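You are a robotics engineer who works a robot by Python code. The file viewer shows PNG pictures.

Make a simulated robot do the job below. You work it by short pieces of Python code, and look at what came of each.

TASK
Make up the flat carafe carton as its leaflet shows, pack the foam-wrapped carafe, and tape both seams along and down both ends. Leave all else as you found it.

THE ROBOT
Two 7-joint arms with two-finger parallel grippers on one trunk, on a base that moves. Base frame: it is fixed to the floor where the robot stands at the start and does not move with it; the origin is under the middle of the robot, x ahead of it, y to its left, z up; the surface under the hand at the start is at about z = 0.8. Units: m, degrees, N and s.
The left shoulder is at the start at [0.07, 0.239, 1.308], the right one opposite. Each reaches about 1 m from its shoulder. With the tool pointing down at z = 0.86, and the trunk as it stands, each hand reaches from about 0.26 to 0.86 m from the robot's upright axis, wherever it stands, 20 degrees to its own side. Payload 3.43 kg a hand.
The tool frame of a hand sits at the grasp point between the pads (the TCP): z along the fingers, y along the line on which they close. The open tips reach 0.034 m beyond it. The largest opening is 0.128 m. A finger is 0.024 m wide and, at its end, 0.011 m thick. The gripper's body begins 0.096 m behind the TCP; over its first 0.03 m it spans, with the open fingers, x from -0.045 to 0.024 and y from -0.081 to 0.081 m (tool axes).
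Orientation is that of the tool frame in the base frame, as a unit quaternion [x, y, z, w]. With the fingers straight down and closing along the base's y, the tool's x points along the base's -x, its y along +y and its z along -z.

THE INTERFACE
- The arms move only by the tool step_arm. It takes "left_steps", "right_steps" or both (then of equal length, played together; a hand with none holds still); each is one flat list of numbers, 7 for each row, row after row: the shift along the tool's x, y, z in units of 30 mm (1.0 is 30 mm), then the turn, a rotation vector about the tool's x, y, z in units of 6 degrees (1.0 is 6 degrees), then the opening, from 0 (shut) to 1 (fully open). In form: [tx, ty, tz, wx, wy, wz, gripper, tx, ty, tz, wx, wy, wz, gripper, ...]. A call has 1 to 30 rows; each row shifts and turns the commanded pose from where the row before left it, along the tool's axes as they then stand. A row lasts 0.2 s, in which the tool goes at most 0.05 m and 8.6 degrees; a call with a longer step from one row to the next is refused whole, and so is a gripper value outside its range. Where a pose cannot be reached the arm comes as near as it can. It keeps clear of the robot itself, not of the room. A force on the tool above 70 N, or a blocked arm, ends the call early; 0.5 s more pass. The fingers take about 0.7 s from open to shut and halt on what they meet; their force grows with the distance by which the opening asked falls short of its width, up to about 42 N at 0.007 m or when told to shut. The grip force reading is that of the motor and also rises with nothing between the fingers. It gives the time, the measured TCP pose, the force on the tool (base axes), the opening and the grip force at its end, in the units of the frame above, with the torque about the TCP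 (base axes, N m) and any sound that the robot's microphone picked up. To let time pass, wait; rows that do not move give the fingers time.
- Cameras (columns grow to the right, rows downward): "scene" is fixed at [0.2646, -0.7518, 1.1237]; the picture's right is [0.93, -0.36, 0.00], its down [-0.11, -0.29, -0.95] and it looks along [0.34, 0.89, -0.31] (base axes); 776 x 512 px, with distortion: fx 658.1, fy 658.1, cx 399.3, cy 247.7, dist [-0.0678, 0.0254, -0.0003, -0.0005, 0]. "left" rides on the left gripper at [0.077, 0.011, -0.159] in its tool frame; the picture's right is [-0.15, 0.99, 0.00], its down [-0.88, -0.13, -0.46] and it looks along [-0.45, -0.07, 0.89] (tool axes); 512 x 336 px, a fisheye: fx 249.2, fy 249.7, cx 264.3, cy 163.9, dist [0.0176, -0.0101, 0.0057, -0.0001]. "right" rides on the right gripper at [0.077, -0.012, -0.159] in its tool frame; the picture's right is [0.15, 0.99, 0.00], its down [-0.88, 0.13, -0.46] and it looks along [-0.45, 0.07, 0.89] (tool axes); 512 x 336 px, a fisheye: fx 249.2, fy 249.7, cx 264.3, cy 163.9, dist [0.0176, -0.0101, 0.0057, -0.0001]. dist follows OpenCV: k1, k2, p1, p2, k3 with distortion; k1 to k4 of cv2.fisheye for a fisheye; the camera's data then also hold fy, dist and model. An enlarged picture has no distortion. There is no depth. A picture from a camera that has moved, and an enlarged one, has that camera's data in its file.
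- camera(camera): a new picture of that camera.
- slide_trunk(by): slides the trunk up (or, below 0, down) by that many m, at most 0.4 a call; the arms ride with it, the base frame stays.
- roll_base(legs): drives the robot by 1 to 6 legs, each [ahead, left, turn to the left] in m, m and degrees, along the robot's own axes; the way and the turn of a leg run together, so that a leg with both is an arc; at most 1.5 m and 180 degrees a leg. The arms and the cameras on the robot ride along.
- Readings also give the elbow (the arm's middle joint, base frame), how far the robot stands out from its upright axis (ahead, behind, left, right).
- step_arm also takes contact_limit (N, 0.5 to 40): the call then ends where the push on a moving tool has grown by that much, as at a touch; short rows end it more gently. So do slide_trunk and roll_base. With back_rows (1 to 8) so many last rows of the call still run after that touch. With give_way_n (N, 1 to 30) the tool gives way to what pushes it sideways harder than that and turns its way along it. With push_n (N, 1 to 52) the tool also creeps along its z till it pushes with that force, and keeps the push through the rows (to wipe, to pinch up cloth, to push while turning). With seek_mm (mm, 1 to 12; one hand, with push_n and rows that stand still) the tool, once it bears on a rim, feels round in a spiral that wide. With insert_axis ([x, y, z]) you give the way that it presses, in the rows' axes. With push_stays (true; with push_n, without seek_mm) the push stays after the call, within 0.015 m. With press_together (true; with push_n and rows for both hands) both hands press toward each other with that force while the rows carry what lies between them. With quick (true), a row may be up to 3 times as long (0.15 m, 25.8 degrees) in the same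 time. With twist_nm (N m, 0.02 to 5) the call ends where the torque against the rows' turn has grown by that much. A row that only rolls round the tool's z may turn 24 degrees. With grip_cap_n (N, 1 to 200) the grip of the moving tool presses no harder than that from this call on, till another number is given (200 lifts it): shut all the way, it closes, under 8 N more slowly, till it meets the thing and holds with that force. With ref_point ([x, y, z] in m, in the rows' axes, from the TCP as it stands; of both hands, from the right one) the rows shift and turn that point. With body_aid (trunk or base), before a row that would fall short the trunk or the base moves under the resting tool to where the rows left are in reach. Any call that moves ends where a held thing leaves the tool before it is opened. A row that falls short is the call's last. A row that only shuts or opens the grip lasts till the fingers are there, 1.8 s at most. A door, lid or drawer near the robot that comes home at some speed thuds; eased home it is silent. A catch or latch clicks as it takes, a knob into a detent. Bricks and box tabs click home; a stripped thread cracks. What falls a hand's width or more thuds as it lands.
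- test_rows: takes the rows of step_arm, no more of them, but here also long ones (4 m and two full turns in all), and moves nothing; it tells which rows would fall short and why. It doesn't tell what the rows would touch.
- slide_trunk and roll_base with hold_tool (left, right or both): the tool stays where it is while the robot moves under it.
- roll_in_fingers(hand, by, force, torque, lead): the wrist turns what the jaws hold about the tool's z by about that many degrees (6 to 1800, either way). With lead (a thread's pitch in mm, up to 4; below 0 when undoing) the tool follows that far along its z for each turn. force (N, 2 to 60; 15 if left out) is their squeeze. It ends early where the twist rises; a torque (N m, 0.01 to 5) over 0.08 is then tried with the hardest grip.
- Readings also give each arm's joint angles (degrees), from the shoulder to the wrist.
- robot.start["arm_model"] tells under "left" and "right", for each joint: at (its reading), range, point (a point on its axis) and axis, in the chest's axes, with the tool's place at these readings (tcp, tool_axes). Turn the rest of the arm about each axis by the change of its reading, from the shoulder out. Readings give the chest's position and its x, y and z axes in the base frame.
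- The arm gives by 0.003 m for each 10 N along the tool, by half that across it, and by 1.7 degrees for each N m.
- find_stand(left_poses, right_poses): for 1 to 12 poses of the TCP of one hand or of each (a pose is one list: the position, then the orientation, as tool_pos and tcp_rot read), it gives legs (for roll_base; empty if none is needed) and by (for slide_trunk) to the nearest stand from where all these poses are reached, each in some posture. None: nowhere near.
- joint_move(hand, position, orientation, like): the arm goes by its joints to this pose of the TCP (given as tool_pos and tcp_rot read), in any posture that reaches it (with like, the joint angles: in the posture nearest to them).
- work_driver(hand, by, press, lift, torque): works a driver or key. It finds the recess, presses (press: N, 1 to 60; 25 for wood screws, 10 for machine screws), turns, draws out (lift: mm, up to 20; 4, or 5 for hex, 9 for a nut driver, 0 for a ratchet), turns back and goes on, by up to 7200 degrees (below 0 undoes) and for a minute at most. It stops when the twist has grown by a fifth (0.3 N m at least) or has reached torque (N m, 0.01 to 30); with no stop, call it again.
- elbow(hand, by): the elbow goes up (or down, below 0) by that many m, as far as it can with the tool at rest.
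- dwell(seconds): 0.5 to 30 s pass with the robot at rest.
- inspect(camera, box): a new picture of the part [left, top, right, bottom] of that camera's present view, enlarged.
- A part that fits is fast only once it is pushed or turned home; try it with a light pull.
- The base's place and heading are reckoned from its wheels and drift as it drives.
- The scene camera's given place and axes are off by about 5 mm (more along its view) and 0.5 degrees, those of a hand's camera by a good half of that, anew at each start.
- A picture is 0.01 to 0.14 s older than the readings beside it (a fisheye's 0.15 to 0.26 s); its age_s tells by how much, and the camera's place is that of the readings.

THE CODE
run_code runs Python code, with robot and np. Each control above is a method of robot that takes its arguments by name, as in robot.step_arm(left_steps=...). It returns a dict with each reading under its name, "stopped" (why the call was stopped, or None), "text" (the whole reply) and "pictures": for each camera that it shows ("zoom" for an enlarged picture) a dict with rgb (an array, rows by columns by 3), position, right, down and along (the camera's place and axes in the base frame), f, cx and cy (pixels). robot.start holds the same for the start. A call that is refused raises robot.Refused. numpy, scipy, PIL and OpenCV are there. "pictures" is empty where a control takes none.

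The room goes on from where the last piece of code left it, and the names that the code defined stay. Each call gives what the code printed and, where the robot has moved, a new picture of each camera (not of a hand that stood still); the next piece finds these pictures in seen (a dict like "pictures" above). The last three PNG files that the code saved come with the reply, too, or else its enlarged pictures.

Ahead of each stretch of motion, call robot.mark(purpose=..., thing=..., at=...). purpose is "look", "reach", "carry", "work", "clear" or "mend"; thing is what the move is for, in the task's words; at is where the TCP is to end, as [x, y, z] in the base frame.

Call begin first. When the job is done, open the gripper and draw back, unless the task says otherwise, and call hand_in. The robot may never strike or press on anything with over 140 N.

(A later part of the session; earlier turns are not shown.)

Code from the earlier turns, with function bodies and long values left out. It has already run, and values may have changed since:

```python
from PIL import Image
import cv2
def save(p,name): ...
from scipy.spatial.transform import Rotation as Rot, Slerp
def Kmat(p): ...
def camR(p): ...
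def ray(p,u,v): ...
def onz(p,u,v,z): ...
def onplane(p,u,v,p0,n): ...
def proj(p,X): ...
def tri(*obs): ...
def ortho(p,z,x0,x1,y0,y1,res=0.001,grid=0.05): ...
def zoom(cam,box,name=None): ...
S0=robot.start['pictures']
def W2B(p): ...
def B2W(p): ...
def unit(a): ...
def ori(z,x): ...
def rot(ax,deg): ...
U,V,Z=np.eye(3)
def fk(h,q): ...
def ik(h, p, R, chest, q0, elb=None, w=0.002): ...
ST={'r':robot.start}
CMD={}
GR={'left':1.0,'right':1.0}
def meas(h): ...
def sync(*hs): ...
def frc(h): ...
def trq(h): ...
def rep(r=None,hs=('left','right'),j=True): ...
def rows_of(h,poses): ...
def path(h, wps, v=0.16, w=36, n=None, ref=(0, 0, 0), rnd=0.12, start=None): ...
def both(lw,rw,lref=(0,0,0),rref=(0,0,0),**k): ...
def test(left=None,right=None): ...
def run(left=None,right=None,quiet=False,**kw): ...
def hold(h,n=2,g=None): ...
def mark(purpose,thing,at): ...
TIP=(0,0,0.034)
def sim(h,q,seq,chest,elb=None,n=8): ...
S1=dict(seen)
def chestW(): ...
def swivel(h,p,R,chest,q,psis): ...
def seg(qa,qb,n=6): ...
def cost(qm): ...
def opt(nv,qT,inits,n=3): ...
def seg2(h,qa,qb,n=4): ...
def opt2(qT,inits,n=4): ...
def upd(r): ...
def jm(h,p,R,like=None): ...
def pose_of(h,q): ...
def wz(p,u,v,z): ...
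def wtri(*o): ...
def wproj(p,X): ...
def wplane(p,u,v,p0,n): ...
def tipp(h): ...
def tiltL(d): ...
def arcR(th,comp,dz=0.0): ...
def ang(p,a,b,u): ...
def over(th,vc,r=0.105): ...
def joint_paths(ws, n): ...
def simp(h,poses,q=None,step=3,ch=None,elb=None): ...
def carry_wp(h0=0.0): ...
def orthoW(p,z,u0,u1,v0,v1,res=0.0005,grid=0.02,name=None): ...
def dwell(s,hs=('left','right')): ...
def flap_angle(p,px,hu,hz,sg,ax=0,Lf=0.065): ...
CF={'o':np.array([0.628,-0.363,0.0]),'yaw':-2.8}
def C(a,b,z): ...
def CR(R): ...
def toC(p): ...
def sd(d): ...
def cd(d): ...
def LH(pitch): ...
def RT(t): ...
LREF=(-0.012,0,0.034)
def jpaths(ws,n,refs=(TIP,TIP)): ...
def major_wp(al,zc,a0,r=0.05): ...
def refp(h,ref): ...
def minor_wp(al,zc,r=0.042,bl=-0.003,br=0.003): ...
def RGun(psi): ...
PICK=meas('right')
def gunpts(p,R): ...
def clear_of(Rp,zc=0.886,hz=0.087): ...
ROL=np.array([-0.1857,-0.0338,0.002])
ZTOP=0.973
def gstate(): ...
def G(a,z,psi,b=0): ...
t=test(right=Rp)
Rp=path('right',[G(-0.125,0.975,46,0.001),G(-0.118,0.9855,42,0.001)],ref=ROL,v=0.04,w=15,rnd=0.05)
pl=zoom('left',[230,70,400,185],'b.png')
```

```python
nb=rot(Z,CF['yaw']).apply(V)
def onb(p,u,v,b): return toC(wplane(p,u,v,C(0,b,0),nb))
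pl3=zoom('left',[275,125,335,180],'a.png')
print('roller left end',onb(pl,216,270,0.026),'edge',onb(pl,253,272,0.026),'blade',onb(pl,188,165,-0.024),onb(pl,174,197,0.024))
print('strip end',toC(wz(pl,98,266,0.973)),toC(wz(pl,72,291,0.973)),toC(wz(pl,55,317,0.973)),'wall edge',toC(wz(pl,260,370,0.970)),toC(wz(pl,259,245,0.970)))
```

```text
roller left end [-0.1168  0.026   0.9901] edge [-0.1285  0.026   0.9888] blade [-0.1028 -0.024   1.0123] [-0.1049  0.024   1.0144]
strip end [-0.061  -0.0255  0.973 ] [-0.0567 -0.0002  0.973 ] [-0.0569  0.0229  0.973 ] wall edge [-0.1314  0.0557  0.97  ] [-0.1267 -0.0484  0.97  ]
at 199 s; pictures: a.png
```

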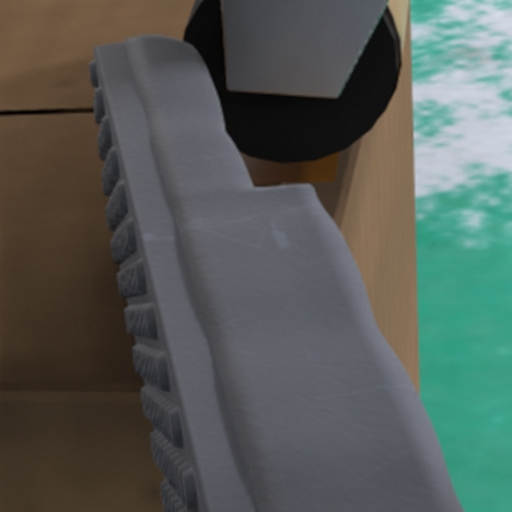

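```python
p,R=meas('right'); ROL=ROL+R.inv().apply([0.001,0,0.002]); HUB=ROL+[0.1041,0.0596,0]; BLD=ROL+[0.0123,0.026,0]; print(ROL)
def GF(a,z,psi,ang,N,b=0.0,drag=1.2):
    # ang: direction of the surface normal, 0 = up, +90 = far wall, -90 = near wall
    n=np.array([sd(ang),0,cd(ang)]); back=np.array([cd(ang),0,-sd(ang)])
    F=rot(Z,CF['yaw']).apply(n*N+back*(drag if N>0 else 0)); R=RGun(psi); r=R.apply(ROL)
    return (C(a,b,z)-r-0.0004*F,Rot.from_rotvec(-0.03*np.cross(r,F))*R,0)
def corner(ang,ztop): 
    s=np.sign(ang); return s*0.1215+0.015*sd(ang),ztop-0.0025+0.015*cd(ang)
sync('right')
wp=[GF(-0.119,0.9855,42,0,4)]+[GF(*corner(a,ZTOP),ps,a,4) for a,ps in ((-25,44),(-50,46),(-72,48),(-90,50))]+[GF(-0.1365,0.95,50,-90,4)]
Rp=path('right',wp,v=0.035,w=15,rnd=0.05)
mark('work','bottom seam of the carton',Rp[-1][0]); run(right=Rp+Rp[-1:]*5,quiet=True); gstate()
pl=zoom('left',[250,90,410,220],'b.png')
```

```text
[-0.1849 -0.0317  0.002 ]
  roller [-0.1363  0.0013  0.9494] psi 50.1 Fnet [-2.8  0.2  0.7] T [ 0.03  0.36 -0.04] w 0.022 | left F [ 0.4 -0.4 14.2] [-0.48 -0.09  0.03] | None ['heard: rip']
at 203 s; pictures: scene, right, b.png
```

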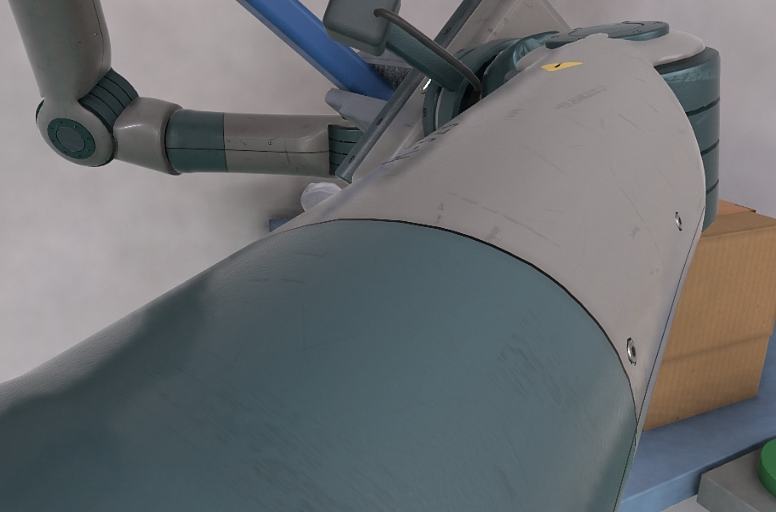

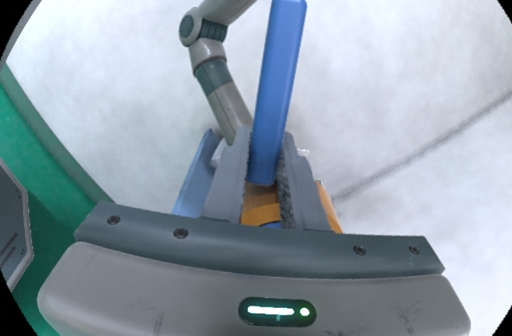

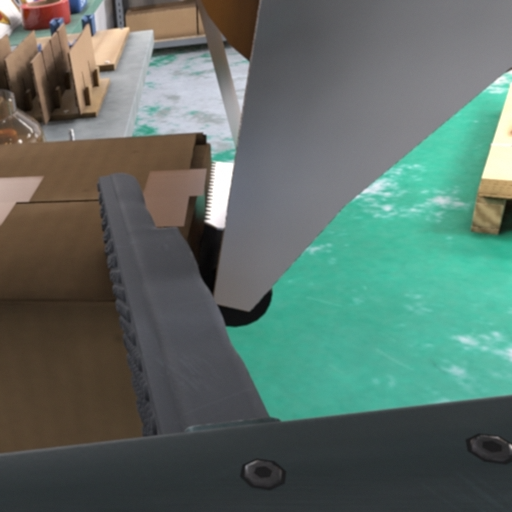

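```python
print(toC(wz(pl,150,171,0.973)),toC(wz(pl,206,169,0.973)),toC(wz(pl,43,177,0.973)))
Rp=path('right',[GF(-0.1355,0.942,51,-90,5),GF(-0.1355,0.915,52,-90,5)],v=0.035,w=15,rnd=0.05)
mark('work','bottom seam of the carton',Rp[-1][0]); run(right=Rp+Rp[-1:]*4,quiet=True); gstate()
pl=zoom('left',[290,120,380,215],'b.png')
```

```text
[-0.1041 -0.0263  0.973 ] [-0.1253 -0.0256  0.973 ] [-0.061  -0.0254  0.973 ]
  roller [-0.1356  0.0009  0.9131] psi 51.8 Fnet [-5.4  0.9  0.6] T [ 0.02  0.71 -0.01] w 0.022 | left F [ 0.8 -0.5 15.2] [-0.48 -0.12 -0.01] | None ['heard: rip']
at 205 s; pictures: scene, right, b.png
```

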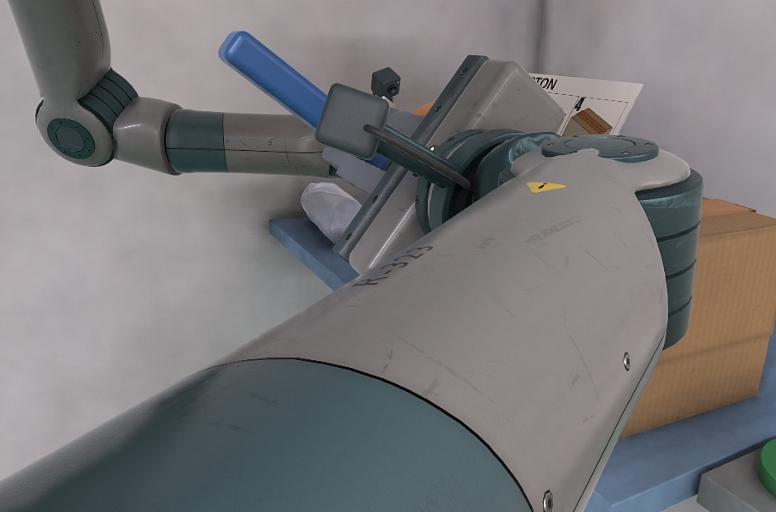

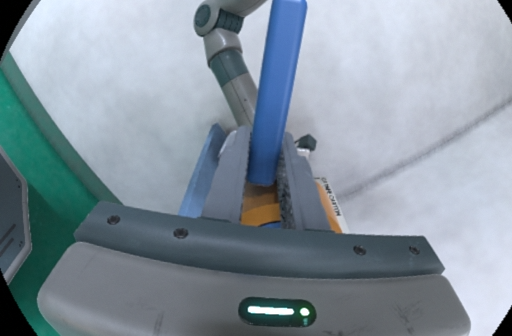

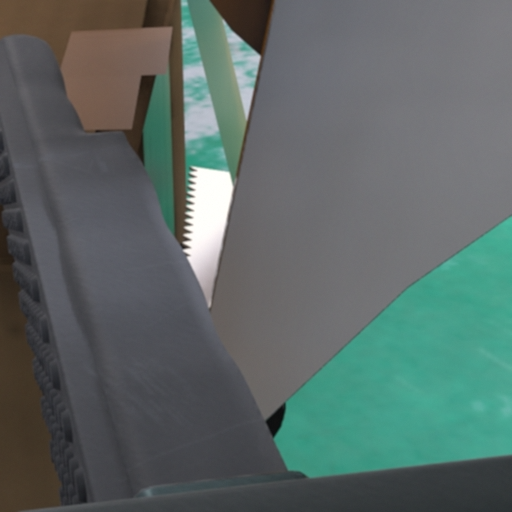

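```python
Rp=path('right',[GF(-0.1355,0.914,40,-90,4),GF(-0.1375,0.914,33,-90,4)],v=0.04,w=15,rnd=0.05); t=test(right=Rp)
if 'every row' in t:
    mark('work','tape on the bottom seam',Rp[-1][0]); run(right=Rp+Rp[-1:]*5,quiet=True); gstate()
    pl=zoom('left',[290,120,380,215],'b.png')
```

```text
TEST every row is in reach
  roller [-0.1369 -0.0017  0.9134] psi 33.3 Fnet [-6.3 -1.4  2. ] T [-0.08  0.56 -0.12] w 0.022 | left F [ 0.5  0.1 14.5] [-0.45 -0.11  0.01] | None ['heard: snap']
at 208 s; pictures: scene, right, b.png
```

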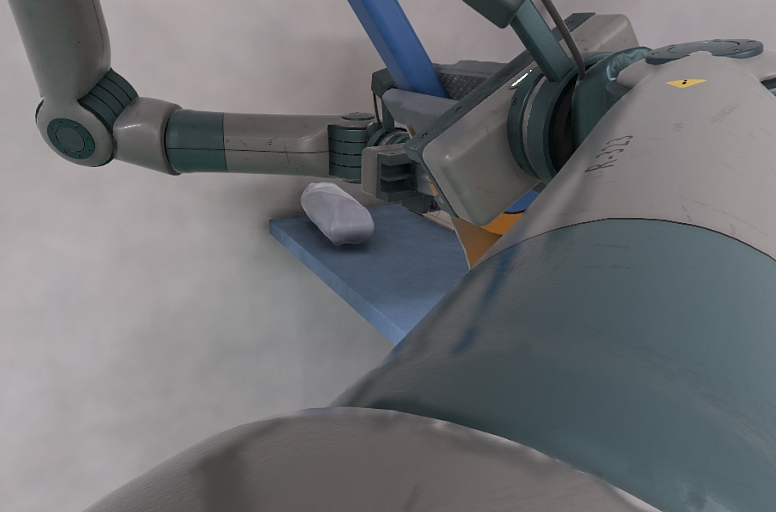

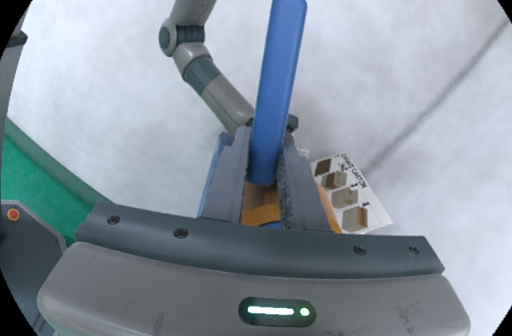

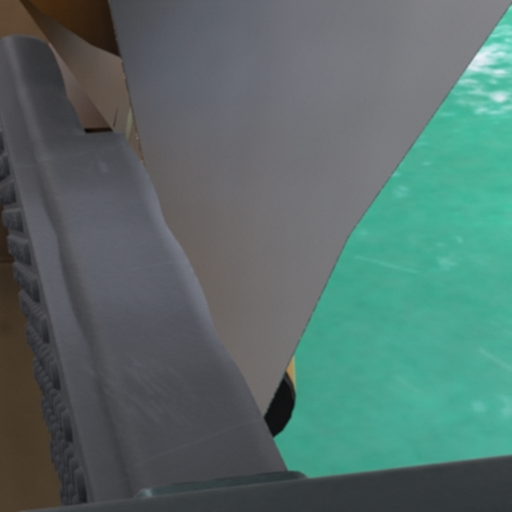

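```python
sync('right')
Rp=path('right',[G(-0.165,0.918,38),G(-0.165,1.0,27),G(-0.12,1.022,20),G(0.13,1.022,-2),G(0.165,1.0,-2)],ref=ROL,v=0.14,w=25)
l0=toC(CMD['left'][0]+CMD['left'][1].apply(LREF))
Lp=hold('left',3)+path('left',[(C(l0[0],l0[1]+0.004,0.985),None,None),(C(-0.015,0.052,0.985),LH(4),0.7),(C(-0.015,0.050,0.966),LH(4),0.7)],ref=LREF,n=len(Rp)-3)
t=test(left=Lp,right=Rp); test(right=Rp+[GF(0.1365,0.913,-2,90,5)])
if 'every row' in t:
    mark('mend','tape on the bottom seam',Rp[-1][0]); run(left=Lp,right=Rp,quiet=True); gstate(); rep()
    zb=zoom('scene',[450,150,776,400],'a.png'); pl=zoom('left',[40,60,480,240],'b.png')
```

```text
TEST every row is in reach
TEST every row is in reach
  roller [ 0.1717 -0.0015  1.0072] psi -0.7 Fnet [-0.  -0.6  1.7] T [0.   0.04 0.  ] w 0.022 | left F [ 0.3 -0.2 29. ] [-0.98 -0.01  0.03] | None []
t 214.5 stopped: None ["left joints allow a turn about the tool's z of: [260.0, -110.0]", "right joints allow a turn about the tool's z of: [290.0, -90.0]", 'stops so far: 1']
  left [ 0.6219 -0.2862  0.9865] z [-0.038 -0.998 -0.046] x [-0.001 -0.046  0.999] F [ 0.3 -0.2 29. ] T [-0.98  0.03  0.03] w 0.0899 0.3 err [2.5 0.5 6.2] 1.4
     q [21.5, 22.4, -36.0, 79.3, 119.3, -64.4, 86.5] elb [0.324 0.087 1.05 ]
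  right [ 0.8361 -0.3831  1.1917] z [0.046 0.999 0.002] x [ 0.012 -0.003  1.   ] F [-0.1 -0.6 -3. ] T [-0.04  0.1   0.  ] w 0.022 41.9 err [ 2.3 -2.2  8.1] 1.3
     q [51.2, 19.8, -30.9, 53.9, -55.5, 76.4, -83.2] elb [ 0.492 -0.666  1.182]
at 214 s; pictures: scene, right, left, a.png, b.png
```

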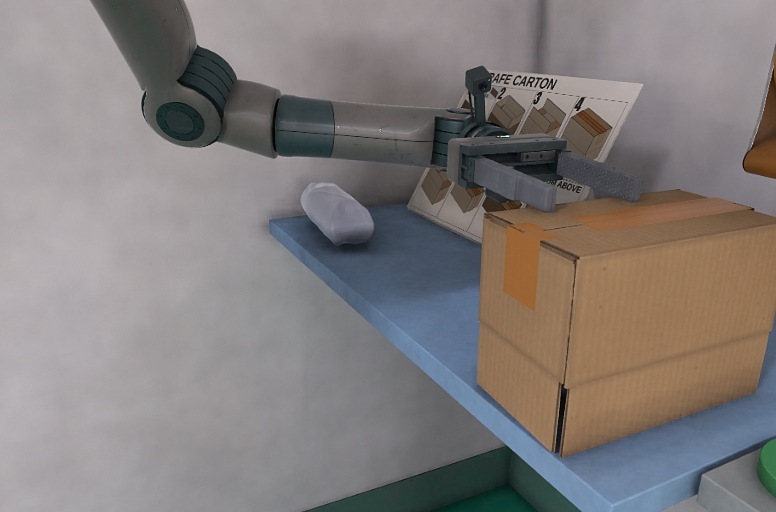

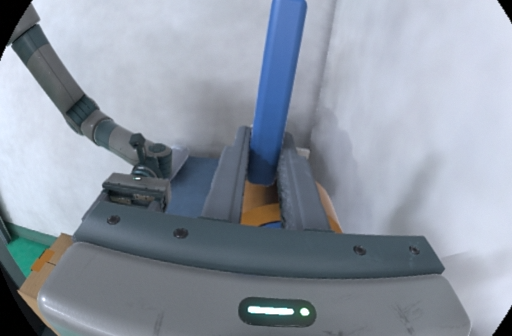

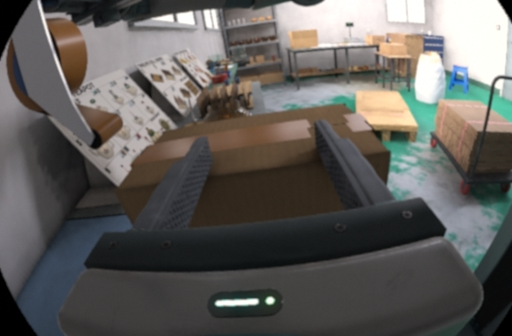

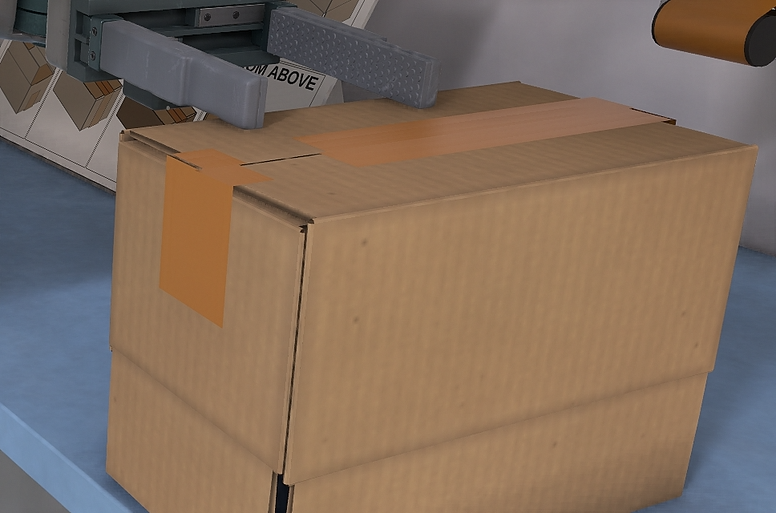

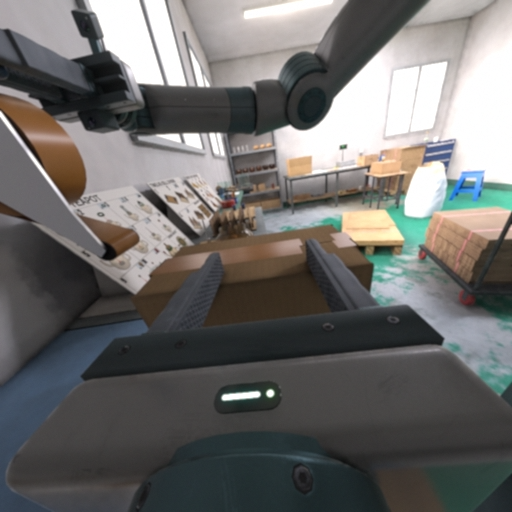

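```python
zb=zoom('scene',[660,130,776,240],'a.png'); pl=zoom('left',[60,90,190,200],'b.png'); zc=zoom('scene',[465,190,595,320],'c.png'); pl2=zoom('left',[310,85,410,175])
Image.fromarray(np.hstack([pl['rgb'],pl2['rgb']]).astype(np.uint8)).save('b.png')
```

```text
at 214 s; pictures: a.png, c.png, b.png
```

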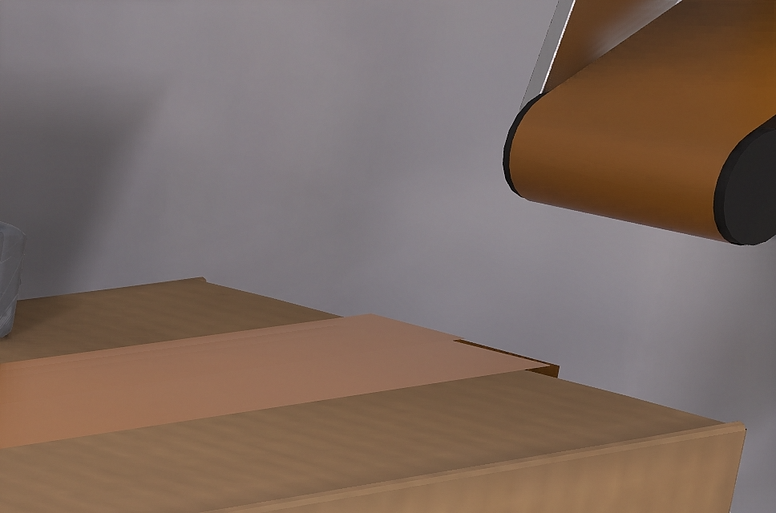

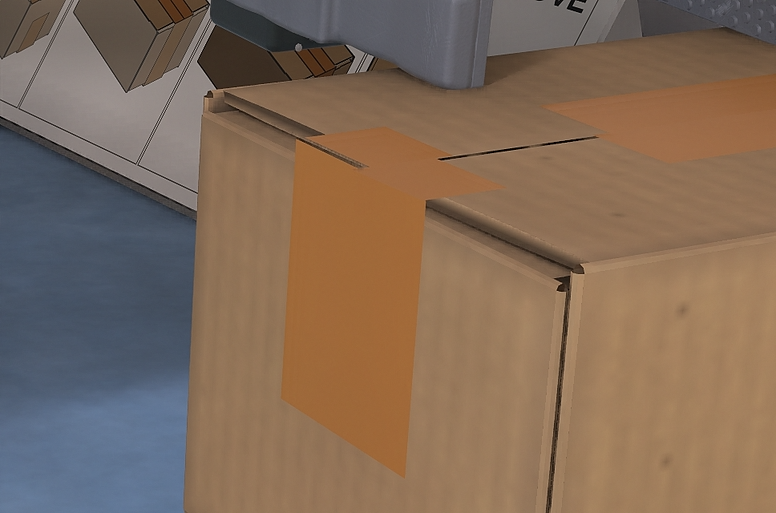

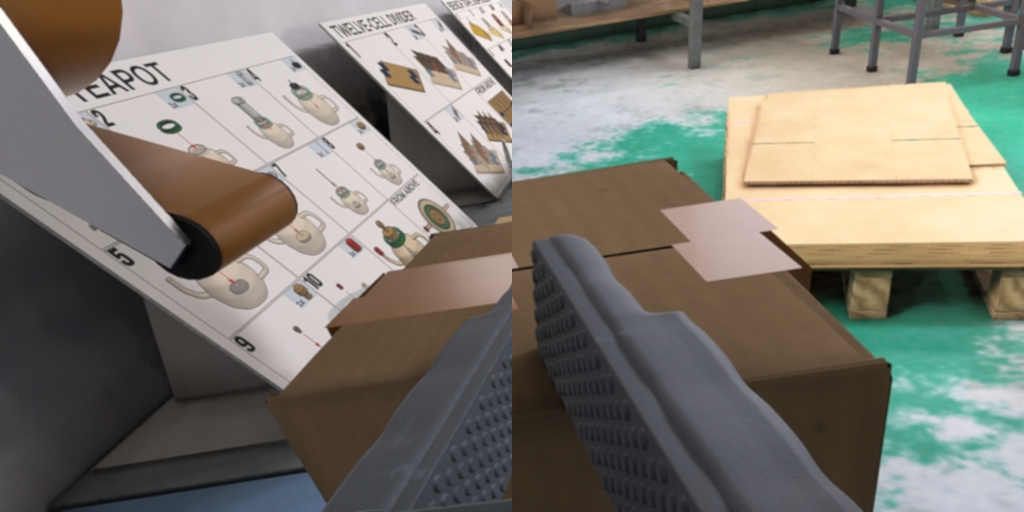

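```python
sf=wtri((zb,457,339),(pl,360,298)); sn=wtri((zc,364,168),(pl2,256,231)); print(sf,sn)
rl=wtri((zb,537,145),(pl,189,247)); rr=wtri((zb,757,184),(pl,275,198)); p,R=meas('right'); print(rl,rr,R.inv().apply((rl[0]+rr[0])/2+[0,0,0.0015]-p))
d=sf[0]-sn[0]; print(np.degrees(np.arctan2(d[1],d[0])),(sf[0]+sn[0])/2,np.linalg.norm(d))
print('leg',wplane(zc,405,478,sn[0],unit(d)),wplane(zc,426,200,sn[0],unit(d)))
```

```text
(array([ 0.7627, -0.3697,  0.9721]), array([0.0025, 0.0025])) (array([ 0.5105, -0.3671,  0.9725]), array([0.0016, 0.0016]))
(array([ 0.8022, -0.3528,  1.0079]), array([0.0028, 0.0028])) (array([ 0.7993, -0.4039,  1.0084]), array([0.0027, 0.0027])) [-0.1825 -0.0334  0.0027]
-0.5906572146466688 [ 0.6366 -0.3684  0.9723] 0.25221371889728766
leg [ 0.5102 -0.3847  0.9099] [ 0.5103 -0.3851  0.9702]
at 214 s; pictures: none, as the robot has not moved
```

```python
CF['yaw']=-0.7; CF['o']=np.array([0.6366,-0.3684,0]); ROL=np.array([-0.1835,-0.033,0.0025]); HUB=ROL+[0.1041,0.0596,0]
sync('right'); pL=CMD['left'][0]
Rp=path('right',[GF(0.160,0.94,-3,90,0),GF(0.146,0.915,-3,90,0)],v=0.08); Rp+=path('right',[GF(0.137,0.915,-3,90,5,drag=0)],n=5,start=Rp[-1]); Rp+=Rp[-1:]*3
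Lp=path('left',[(pL+[0,0,0.002],None,None)],n=4); Lp+=Lp[-1:]*(len(Rp)-4)
mark('mend','tape on the bottom seam',Rp[-1][0]); run(left=Lp,right=Rp,quiet=True); gstate()
```

```text
roller [0.1364 0.0024 0.9141] psi -3.0 Fnet [5.6 0.3 0.3] T [ 0.02 -0.96 -0.11] w 0.022 | left F [ 0.8 -0.7 23.6] [-0.8  -0.01  0.  ] | None []
at 218 s; pictures: scene, right
```

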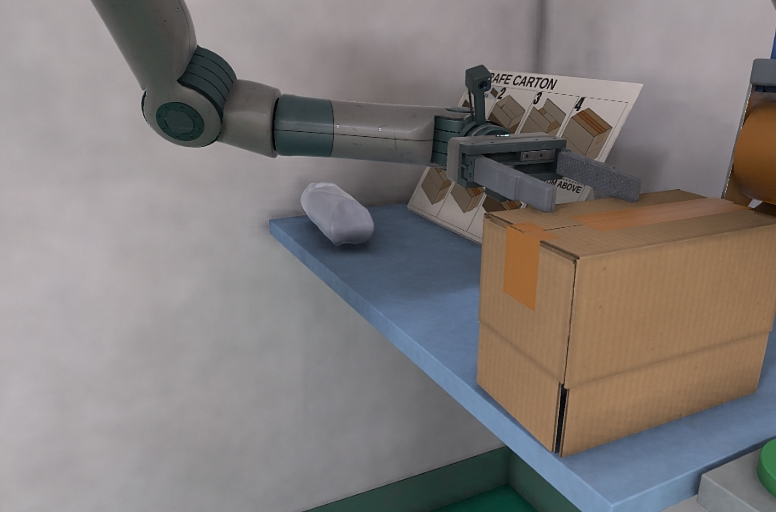

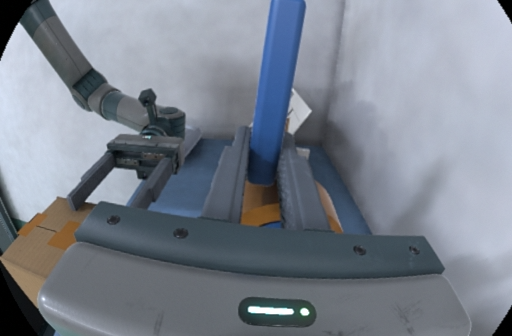

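```python
wp=[GF(0.137,0.925,-3,90,5),GF(*corner(90,ZTOP),-3,90,5)]+[GF(*corner(a,ZTOP),-2,a,n) for a,n in ((60,5),(30,6),(0,8))]
Rp=path('right',wp+[GF(0.02,0.9855,8,0,9)],v=0.045,w=15,rnd=0.05); print(len(Rp))
mark('mend','tape on the bottom seam',Rp[-1][0]); run(right=Rp,quiet=True); gstate(); pl=zoom('left',[100,70,400,200],'b.png')
```

```text
28
  roller [0.0149 0.0024 0.985 ] psi 6.9 Fnet [-1.   0.8  7.8] T [0.09 0.23 0.04] w 0.022 | left F [-0.1  0.3 23.6] [-0.83 -0.    0.01] | None ['heard: rip, rip, rip, rip']
at 224 s; pictures: scene, right, b.png
```

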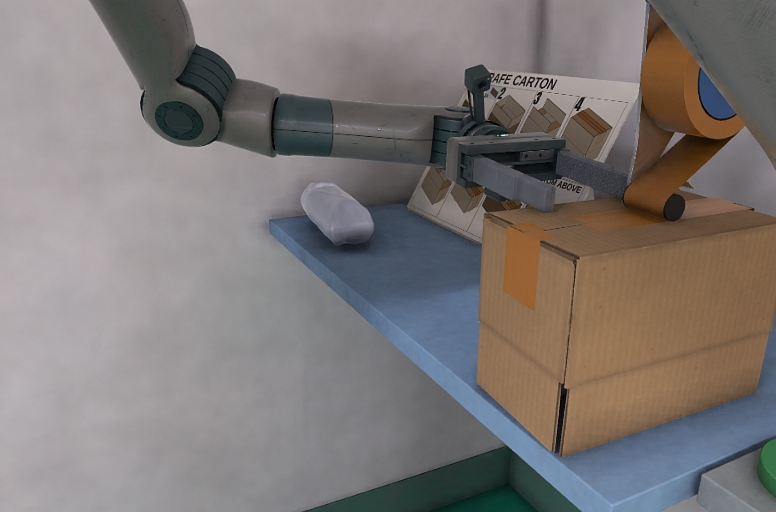

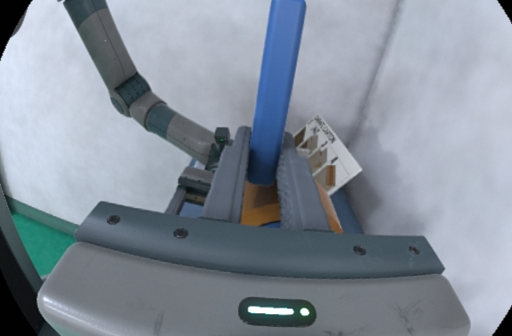

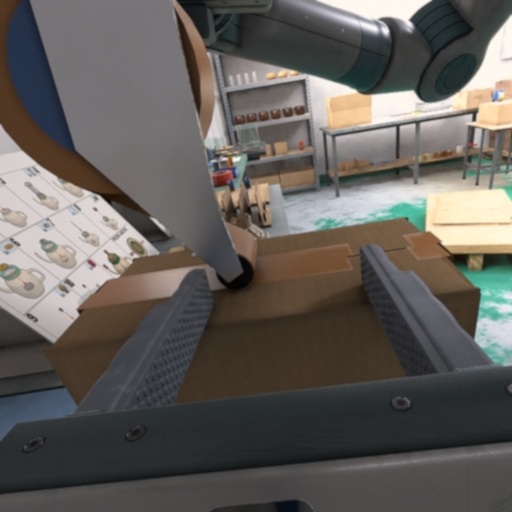

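```python
Rp=path('right',[GF(-0.107,0.9855,16,0,10,b=-0.001)],v=0.05,w=15)
mark('mend','tape on the bottom seam',Rp[-1][0]); run(right=Rp,quiet=True); gstate(); pl=zoom('left',[250,80,420,190],'b.png')
```

```text
roller [-0.1099 -0.0015  0.9838] psi 15.4 Fnet [ 0.3 -0.3  8. ] T [ 0.02 -0.27  0.03] w 0.022 | left F [-0.3  0.3 23. ] [-0.79 -0.    0.04] | None ['heard: rip, rip, rip']
at 228 s; pictures: scene, right, b.png
```

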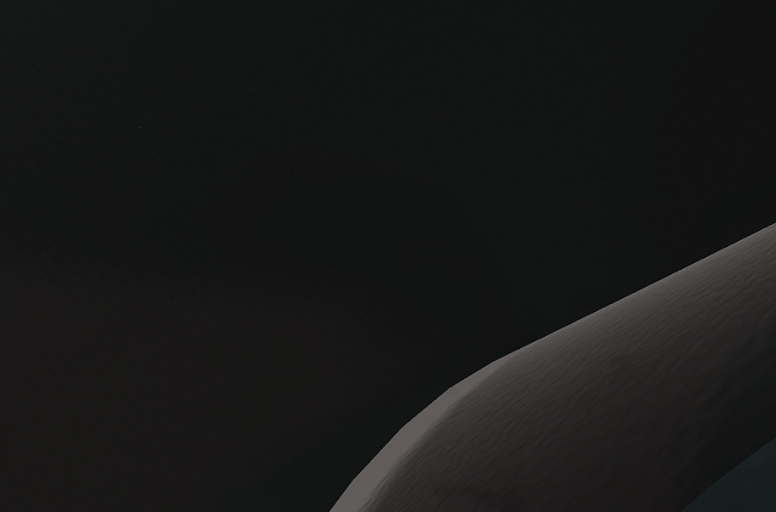

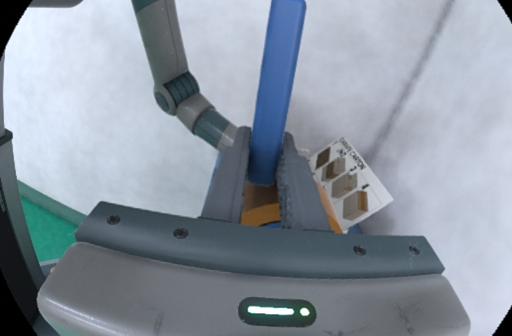

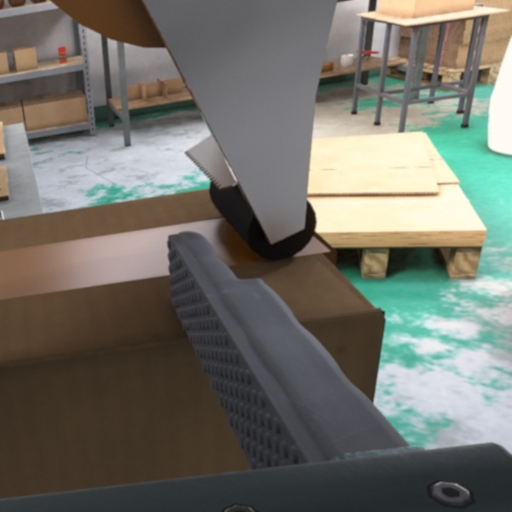

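```python
wp=[GF(*corner(a,ZTOP-0.001),ps,a,n) for a,ps,n in ((0,22,8),(-25,30,6),(-50,39,5),(-72,46,5),(-90,50,5))]+[GF(-0.136,0.915,52,-90,5.5)]
Rp=path('right',wp,v=0.055,w=15,rnd=0.04); t=test(right=Rp); print(len(Rp))
if 'every row' in t:
    mark('mend','tape on the bottom seam',Rp[-1][0]); run(right=Rp,quiet=True); gstate()
```

```text
TEST every row is in reach
37
  roller [-0.1391  0.0041  0.9137] psi 51.2 Fnet [-4.7 -0.6  0.9] T [0.03 0.59 0.02] w 0.022 | left F [ 0.6 -0.4 22.4] [-0.75 -0.02 -0.03] | None ['heard: rip']
at 236 s; pictures: scene, right
```

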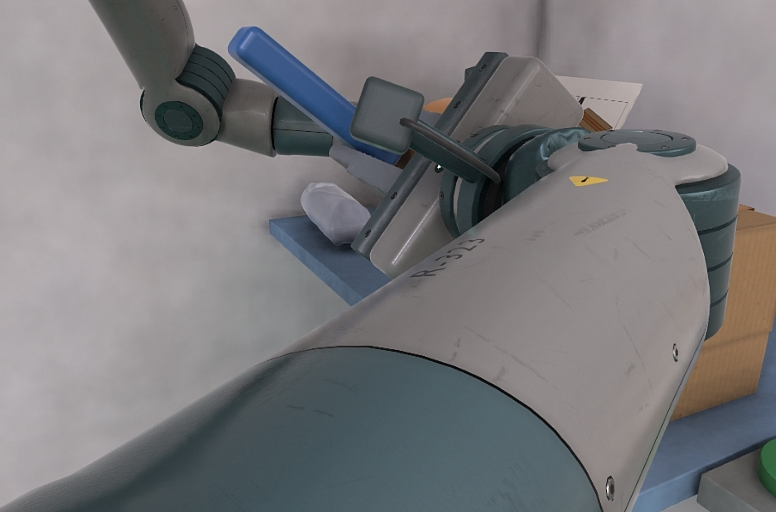

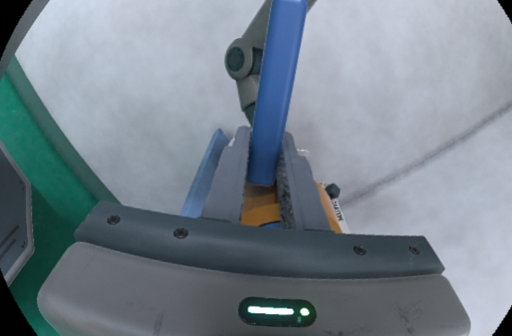

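```python
def run(left=None,right=None,quiet=False,**kw):
    d={h:ps for h,ps in (('left',left),('right',right)) if ps}; n=len(next(iter(d.values())))
    for i in range(0,n,30):
        r=robot.step_arm(**{h+'_steps':rows_of(h,ps[i:i+30]) for h,ps in d.items()},**kw); ST['r']={**ST['r'],**r}
        hs_=[l for l in r['text'].split('\n') if 'heard' in l]
        if hs_: print('   rows',i,hs_)
        for h,ps in d.items():
            e=ps[i:i+30][-1]; CMD[h]=(np.array(e[0]),e[1]); GR[h]=e[2]
        if r['stopped']:
            rep(hs=tuple(d)); sync(*d); return r
    if not quiet: rep(hs=tuple(d))
    return r
Rp=path('right',[GF(-0.136,0.914,40,-90,4.5),GF(-0.138,0.914,33,-90,4.5)],v=0.05,w=18,rnd=0.05)
mark('work','tape on the bottom seam',Rp[-1][0]); run(right=Rp+Rp[-1:]*3,quiet=True); gstate()
```

```text
rows 0 ['heard: snap']
  roller [-0.1432  0.0015  0.9162] psi 32.4 Fnet [-7.2  0.2  2.3] T [ 0.08  0.73 -0.01] w 0.022 | left F [-1.1 -0.6 23.3] [-0.77  0.01  0.03] | None ['heard: snap']
at 239 s; pictures: scene, right
```

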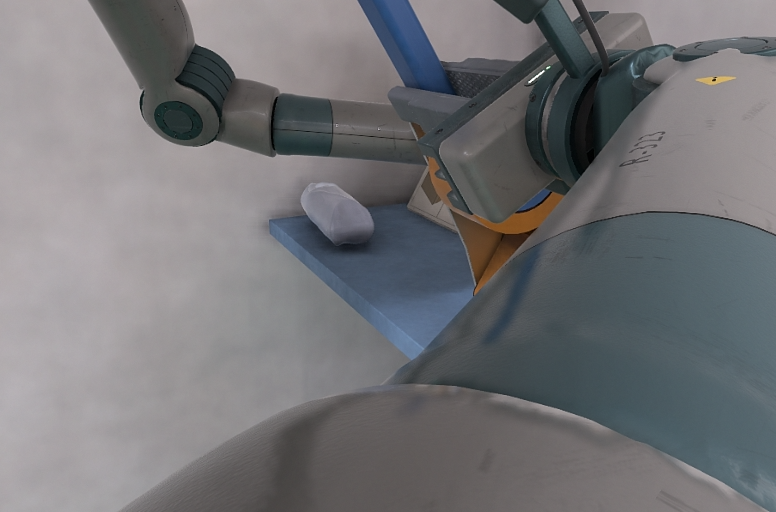

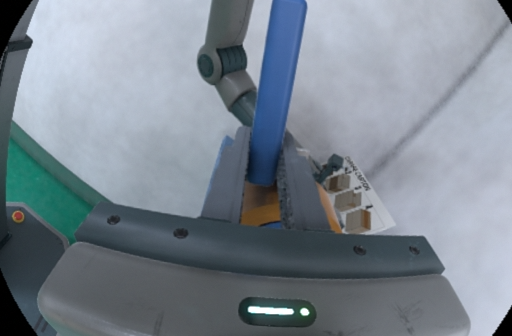

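```python
sync()
Rp=path('right',[G(-0.168,0.92,36),G(-0.168,1.0,26),G(-0.12,1.03,18),G(0.06,1.035,-8)],ref=ROL,v=0.14,w=25)
def LP(pitch,roll): # roll: 0 camera up, 180 camera down (by way of the robot's side); pitch about the fingertips' line
    return CR(rot(-V,roll)*rot(U,pitch)*ori(-V,Z))
print(LP(0,90).apply(U),LP(15,0).apply(Z),LP(-35,180).apply(Z))
Lp=path('left',[(C(-0.015,0.065,0.995),LH(4),0.7),(C(-0.01,0.11,1.0),LP(0,70),0.8)],ref=TIP,n=len(Rp))
t=test(left=Lp,right=Rp)
if 'every row' in t:
    mark('carry','tape gun',PICK[0]); run(left=Lp,right=Rp); zb=zoom('scene',[450,150,776,400],'a.png')
```

```text
[-0.9999  0.0122  0.    ] [-0.0118 -0.9659 -0.2588] [-0.01   -0.8191 -0.5736]
TEST every row is in reach
   rows 0 ['heard: thud']
t 243.3 stopped: None ["left joints allow a turn about the tool's z of: [190.0, -180.0]", "right joints allow a turn about the tool's z of: [310.0, -110.0]", 'heard: thud', 'stops so far: 1']
  left [ 0.628  -0.2234  0.9926] z [-0.019 -0.999 -0.038] x [-0.938  0.005  0.347] F [ 0.1 -0.4  0.3] T [ 0.02  0.02 -0.05] w 0.1011 0.0 err [-0.4  0.9 -7.4] 2.2
     q [17.4, 21.9, -22.6, 79.0, 114.7, -74.8, 18.9] elb [0.301 0.092 1.045]
  right [ 0.7545 -0.3729  1.22  ] z [0.015 1.    0.002] x [ 0.111 -0.003  0.994] F [ 0.8  0.1 -3.9] T [-0.03  0.07 -0.03] w 0.022 42.6 err [-0.2 -0.6  7.9] 1.6
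     q [42.2, 27.4, -30.8, 80.5, -55.6, 67.3, -65.7] elb [ 0.435 -0.718  1.148]
at 243 s; pictures: scene, right, left, a.png
```

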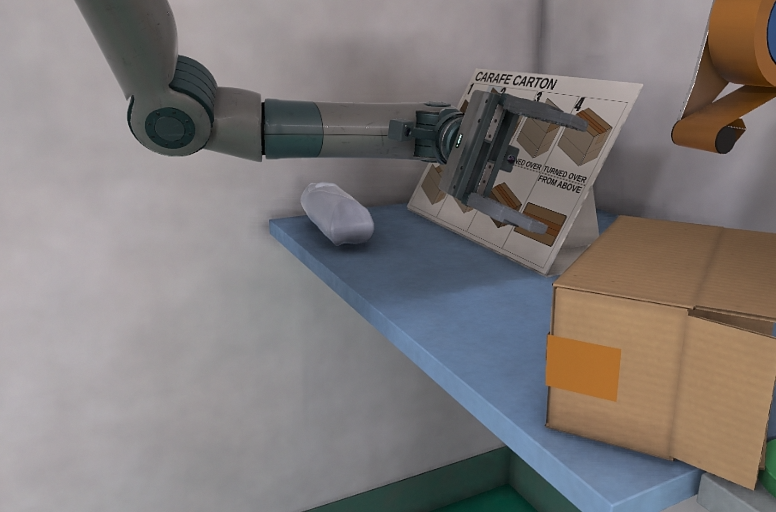

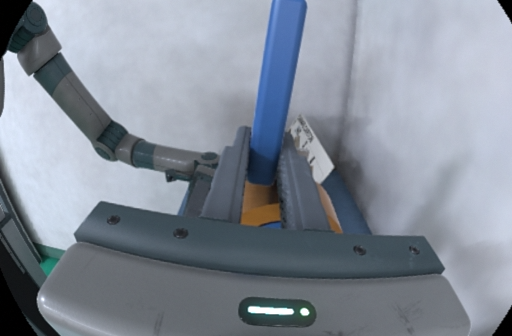

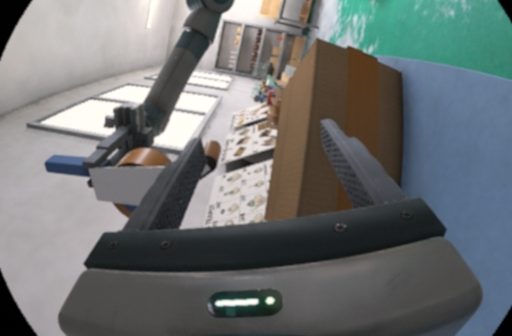

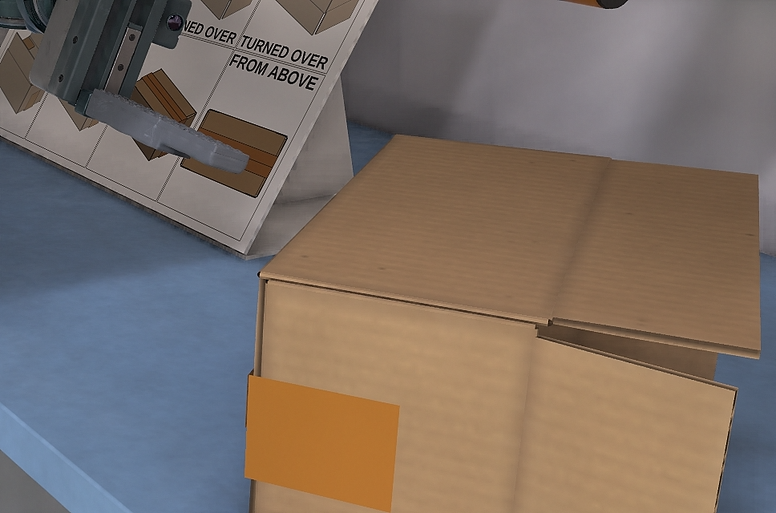

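```python
zb=zoom('scene',[520,190,776,510],'a.png'); pl=zoom('left',[240,20,440,230],'b.png'); zoom('scene',[690,420,776,512],'c.png');
```

```text
at 243 s; pictures: a.png, b.png, c.png
```

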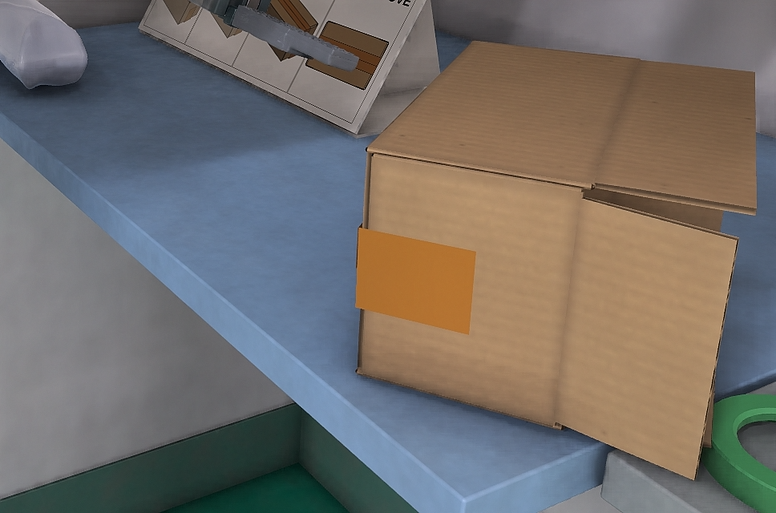

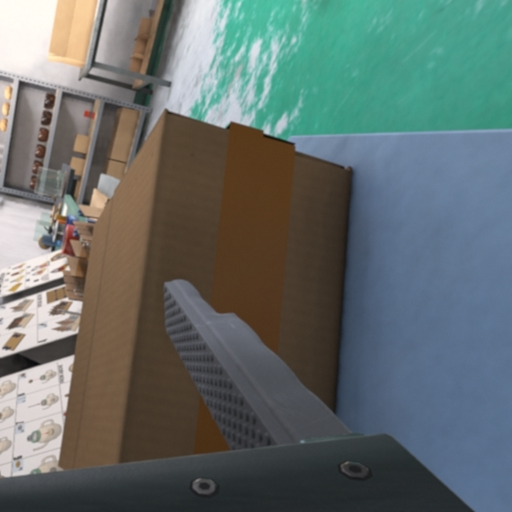

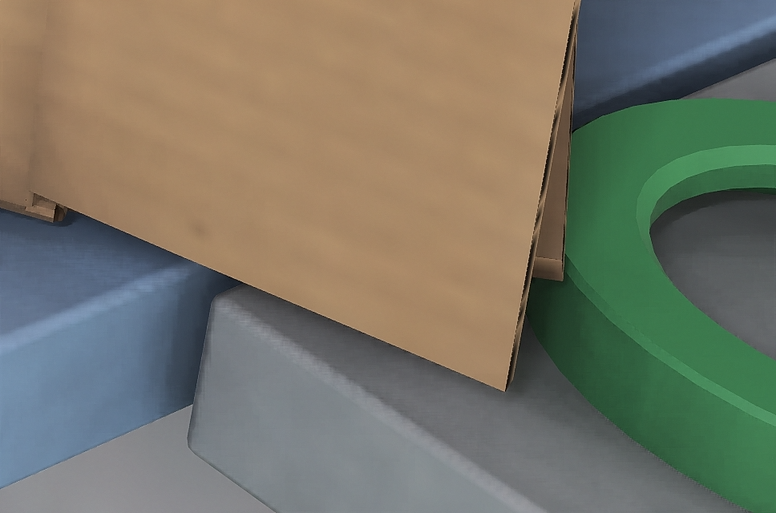

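```python
print('top near bottom-edge',wtri((zb,367,149),(pl,164,111)),'low near',wtri((zb,357,373),(pl,352,168)))
zt=0.9335
for n,px in [('nearL',(368,148)),('farL',(472,41)),('crease near',(592,184)),('crease far',(641,58)),('edge near',(755,209)),('edge far',(756,71))]: print(n,wz(zb,*px,zt))
print('minor top',wz(zb,583,197,0.927),wz(zb,738,238,0.927),'minor bottom',wz(zb,556,421,0.806),wz(zb,695,480,0.806),'low',wz(zb,357,374,0.80),wz(zb,560,429,0.80),wz(zb,710,447,0.80))
sc=robot.camera(camera='scene')['pictures']['scene']
Image.fromarray(cv2.resize(np.hstack([S0['scene']['rgb'][420:512,690:776],sc['rgb'][420:512,690:776]]).astype(np.uint8),None,fx=5,fy=5,interpolation=cv2.INTER_CUBIC)).save('a.png')
orthoW(S1['right'],0.86,0.52,0.98,-0.86,-0.44,res=0.0007,grid=0.04,name='b.png');
```

```text
top near bottom-edge (array([ 0.5215, -0.3943,  0.9371]), array([0.0031, 0.0031])) low near (array([ 0.5275, -0.393 ,  0.8018]), array([0.0021, 0.0021]))
nearL [ 0.5234 -0.3898  0.9335]
farL [ 0.7255 -0.2565  0.9335]
crease near [ 0.587  -0.4743  0.9335]
crease far [ 0.7945 -0.3398  0.9335]
edge near [ 0.6281 -0.5265  0.9335]
edge far [ 0.834  -0.3932  0.9335]
minor top [ 0.5837 -0.473   0.927 ] [ 0.6074 -0.5337  0.927 ] minor bottom [ 0.5829 -0.4774  0.806 ] [ 0.6046 -0.5381  0.806 ] low [ 0.5261 -0.392   0.8   ] [ 0.5868 -0.4774  0.8   ] [ 0.6415 -0.521   0.8   ]
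at 243 s; pictures: a.png, b.png
```

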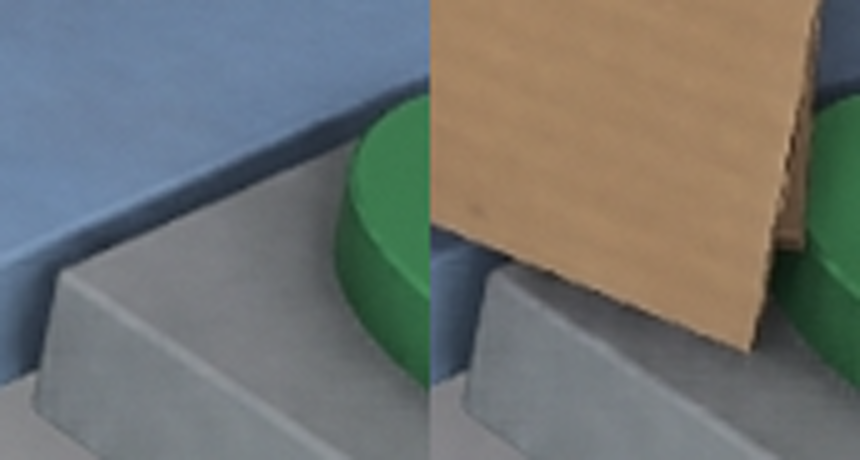

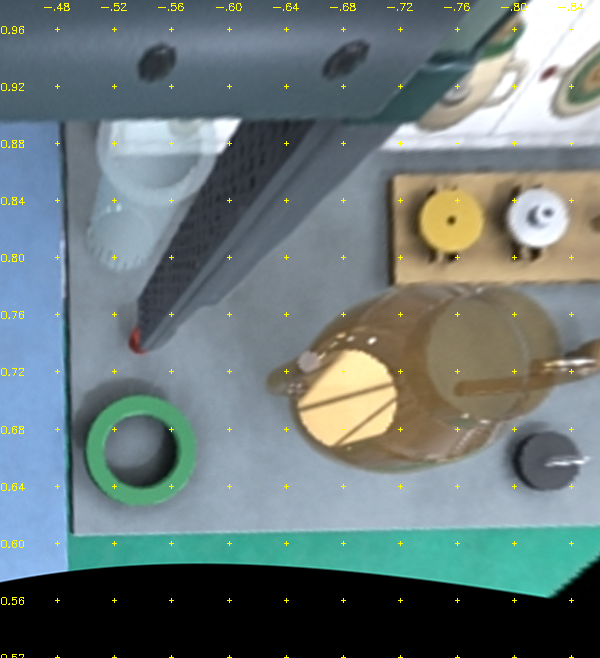

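```python
sync()
def LD(az,pitch=22): return rot(Z,az)*ori([0,-cd(pitch),-sd(pitch)],Z)
Lp=path('left',[([0.635,-0.29,0.985],LD(20,15),0.85),([0.657,-0.365,0.965],LD(33),0.85),([0.657,-0.365,0.942],LD(33),0.85)],ref=LREF,v=0.1,w=33)
t=test(left=Lp)
if 'every row' in t:
    mark('mend','carafe carton',Lp[-1][0]); run(left=Lp); sync('left')
    run(left=path('left',[([0.657,-0.365,0.9305],LD(33),0.85)],ref=LREF,n=6)+[]); print(refp('left',LREF)); zoom('scene',[450,100,776,500],'a.png')
```

```text
TEST every row is in reach
t 247.9 stopped: None ["left joints allow a turn about the tool's z of: [360.0, -50.0]", 'stops so far: 1']
  left [ 0.6427 -0.3432  0.9658] z [ 0.504 -0.779 -0.373] x [ 0.208 -0.31   0.928] F [-0.4 -0.4  0.7] T [0.   0.02 0.01] w 0.1069 0.1 err [ 0.4 -0.8 -0.1] 0.4
     q [10.2, 16.1, -35.9, 104.2, 46.9, -38.5, 151.2] elb [0.253 0.044 1.012]
t 249.1 stopped: None ["left joints allow a turn about the tool's z of: [360.0, -50.0]", 'stops so far: 1']
  left [ 0.6426 -0.3431  0.9597] z [ 0.512 -0.779 -0.361] x [ 0.197 -0.302  0.933] F [-0.7  0.1 11. ] T [-0.33 -0.06  0.  ] w 0.1069 0.0 err [ 0.3 -0.7  5.3] 0.9
     q [10.0, 16.2, -36.3, 103.1, 47.9, -36.7, 149.6] elb [0.25  0.045 1.012]
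[ 0.6576 -0.3659  0.9362]
at 249 s; pictures: scene, left, a.png
```

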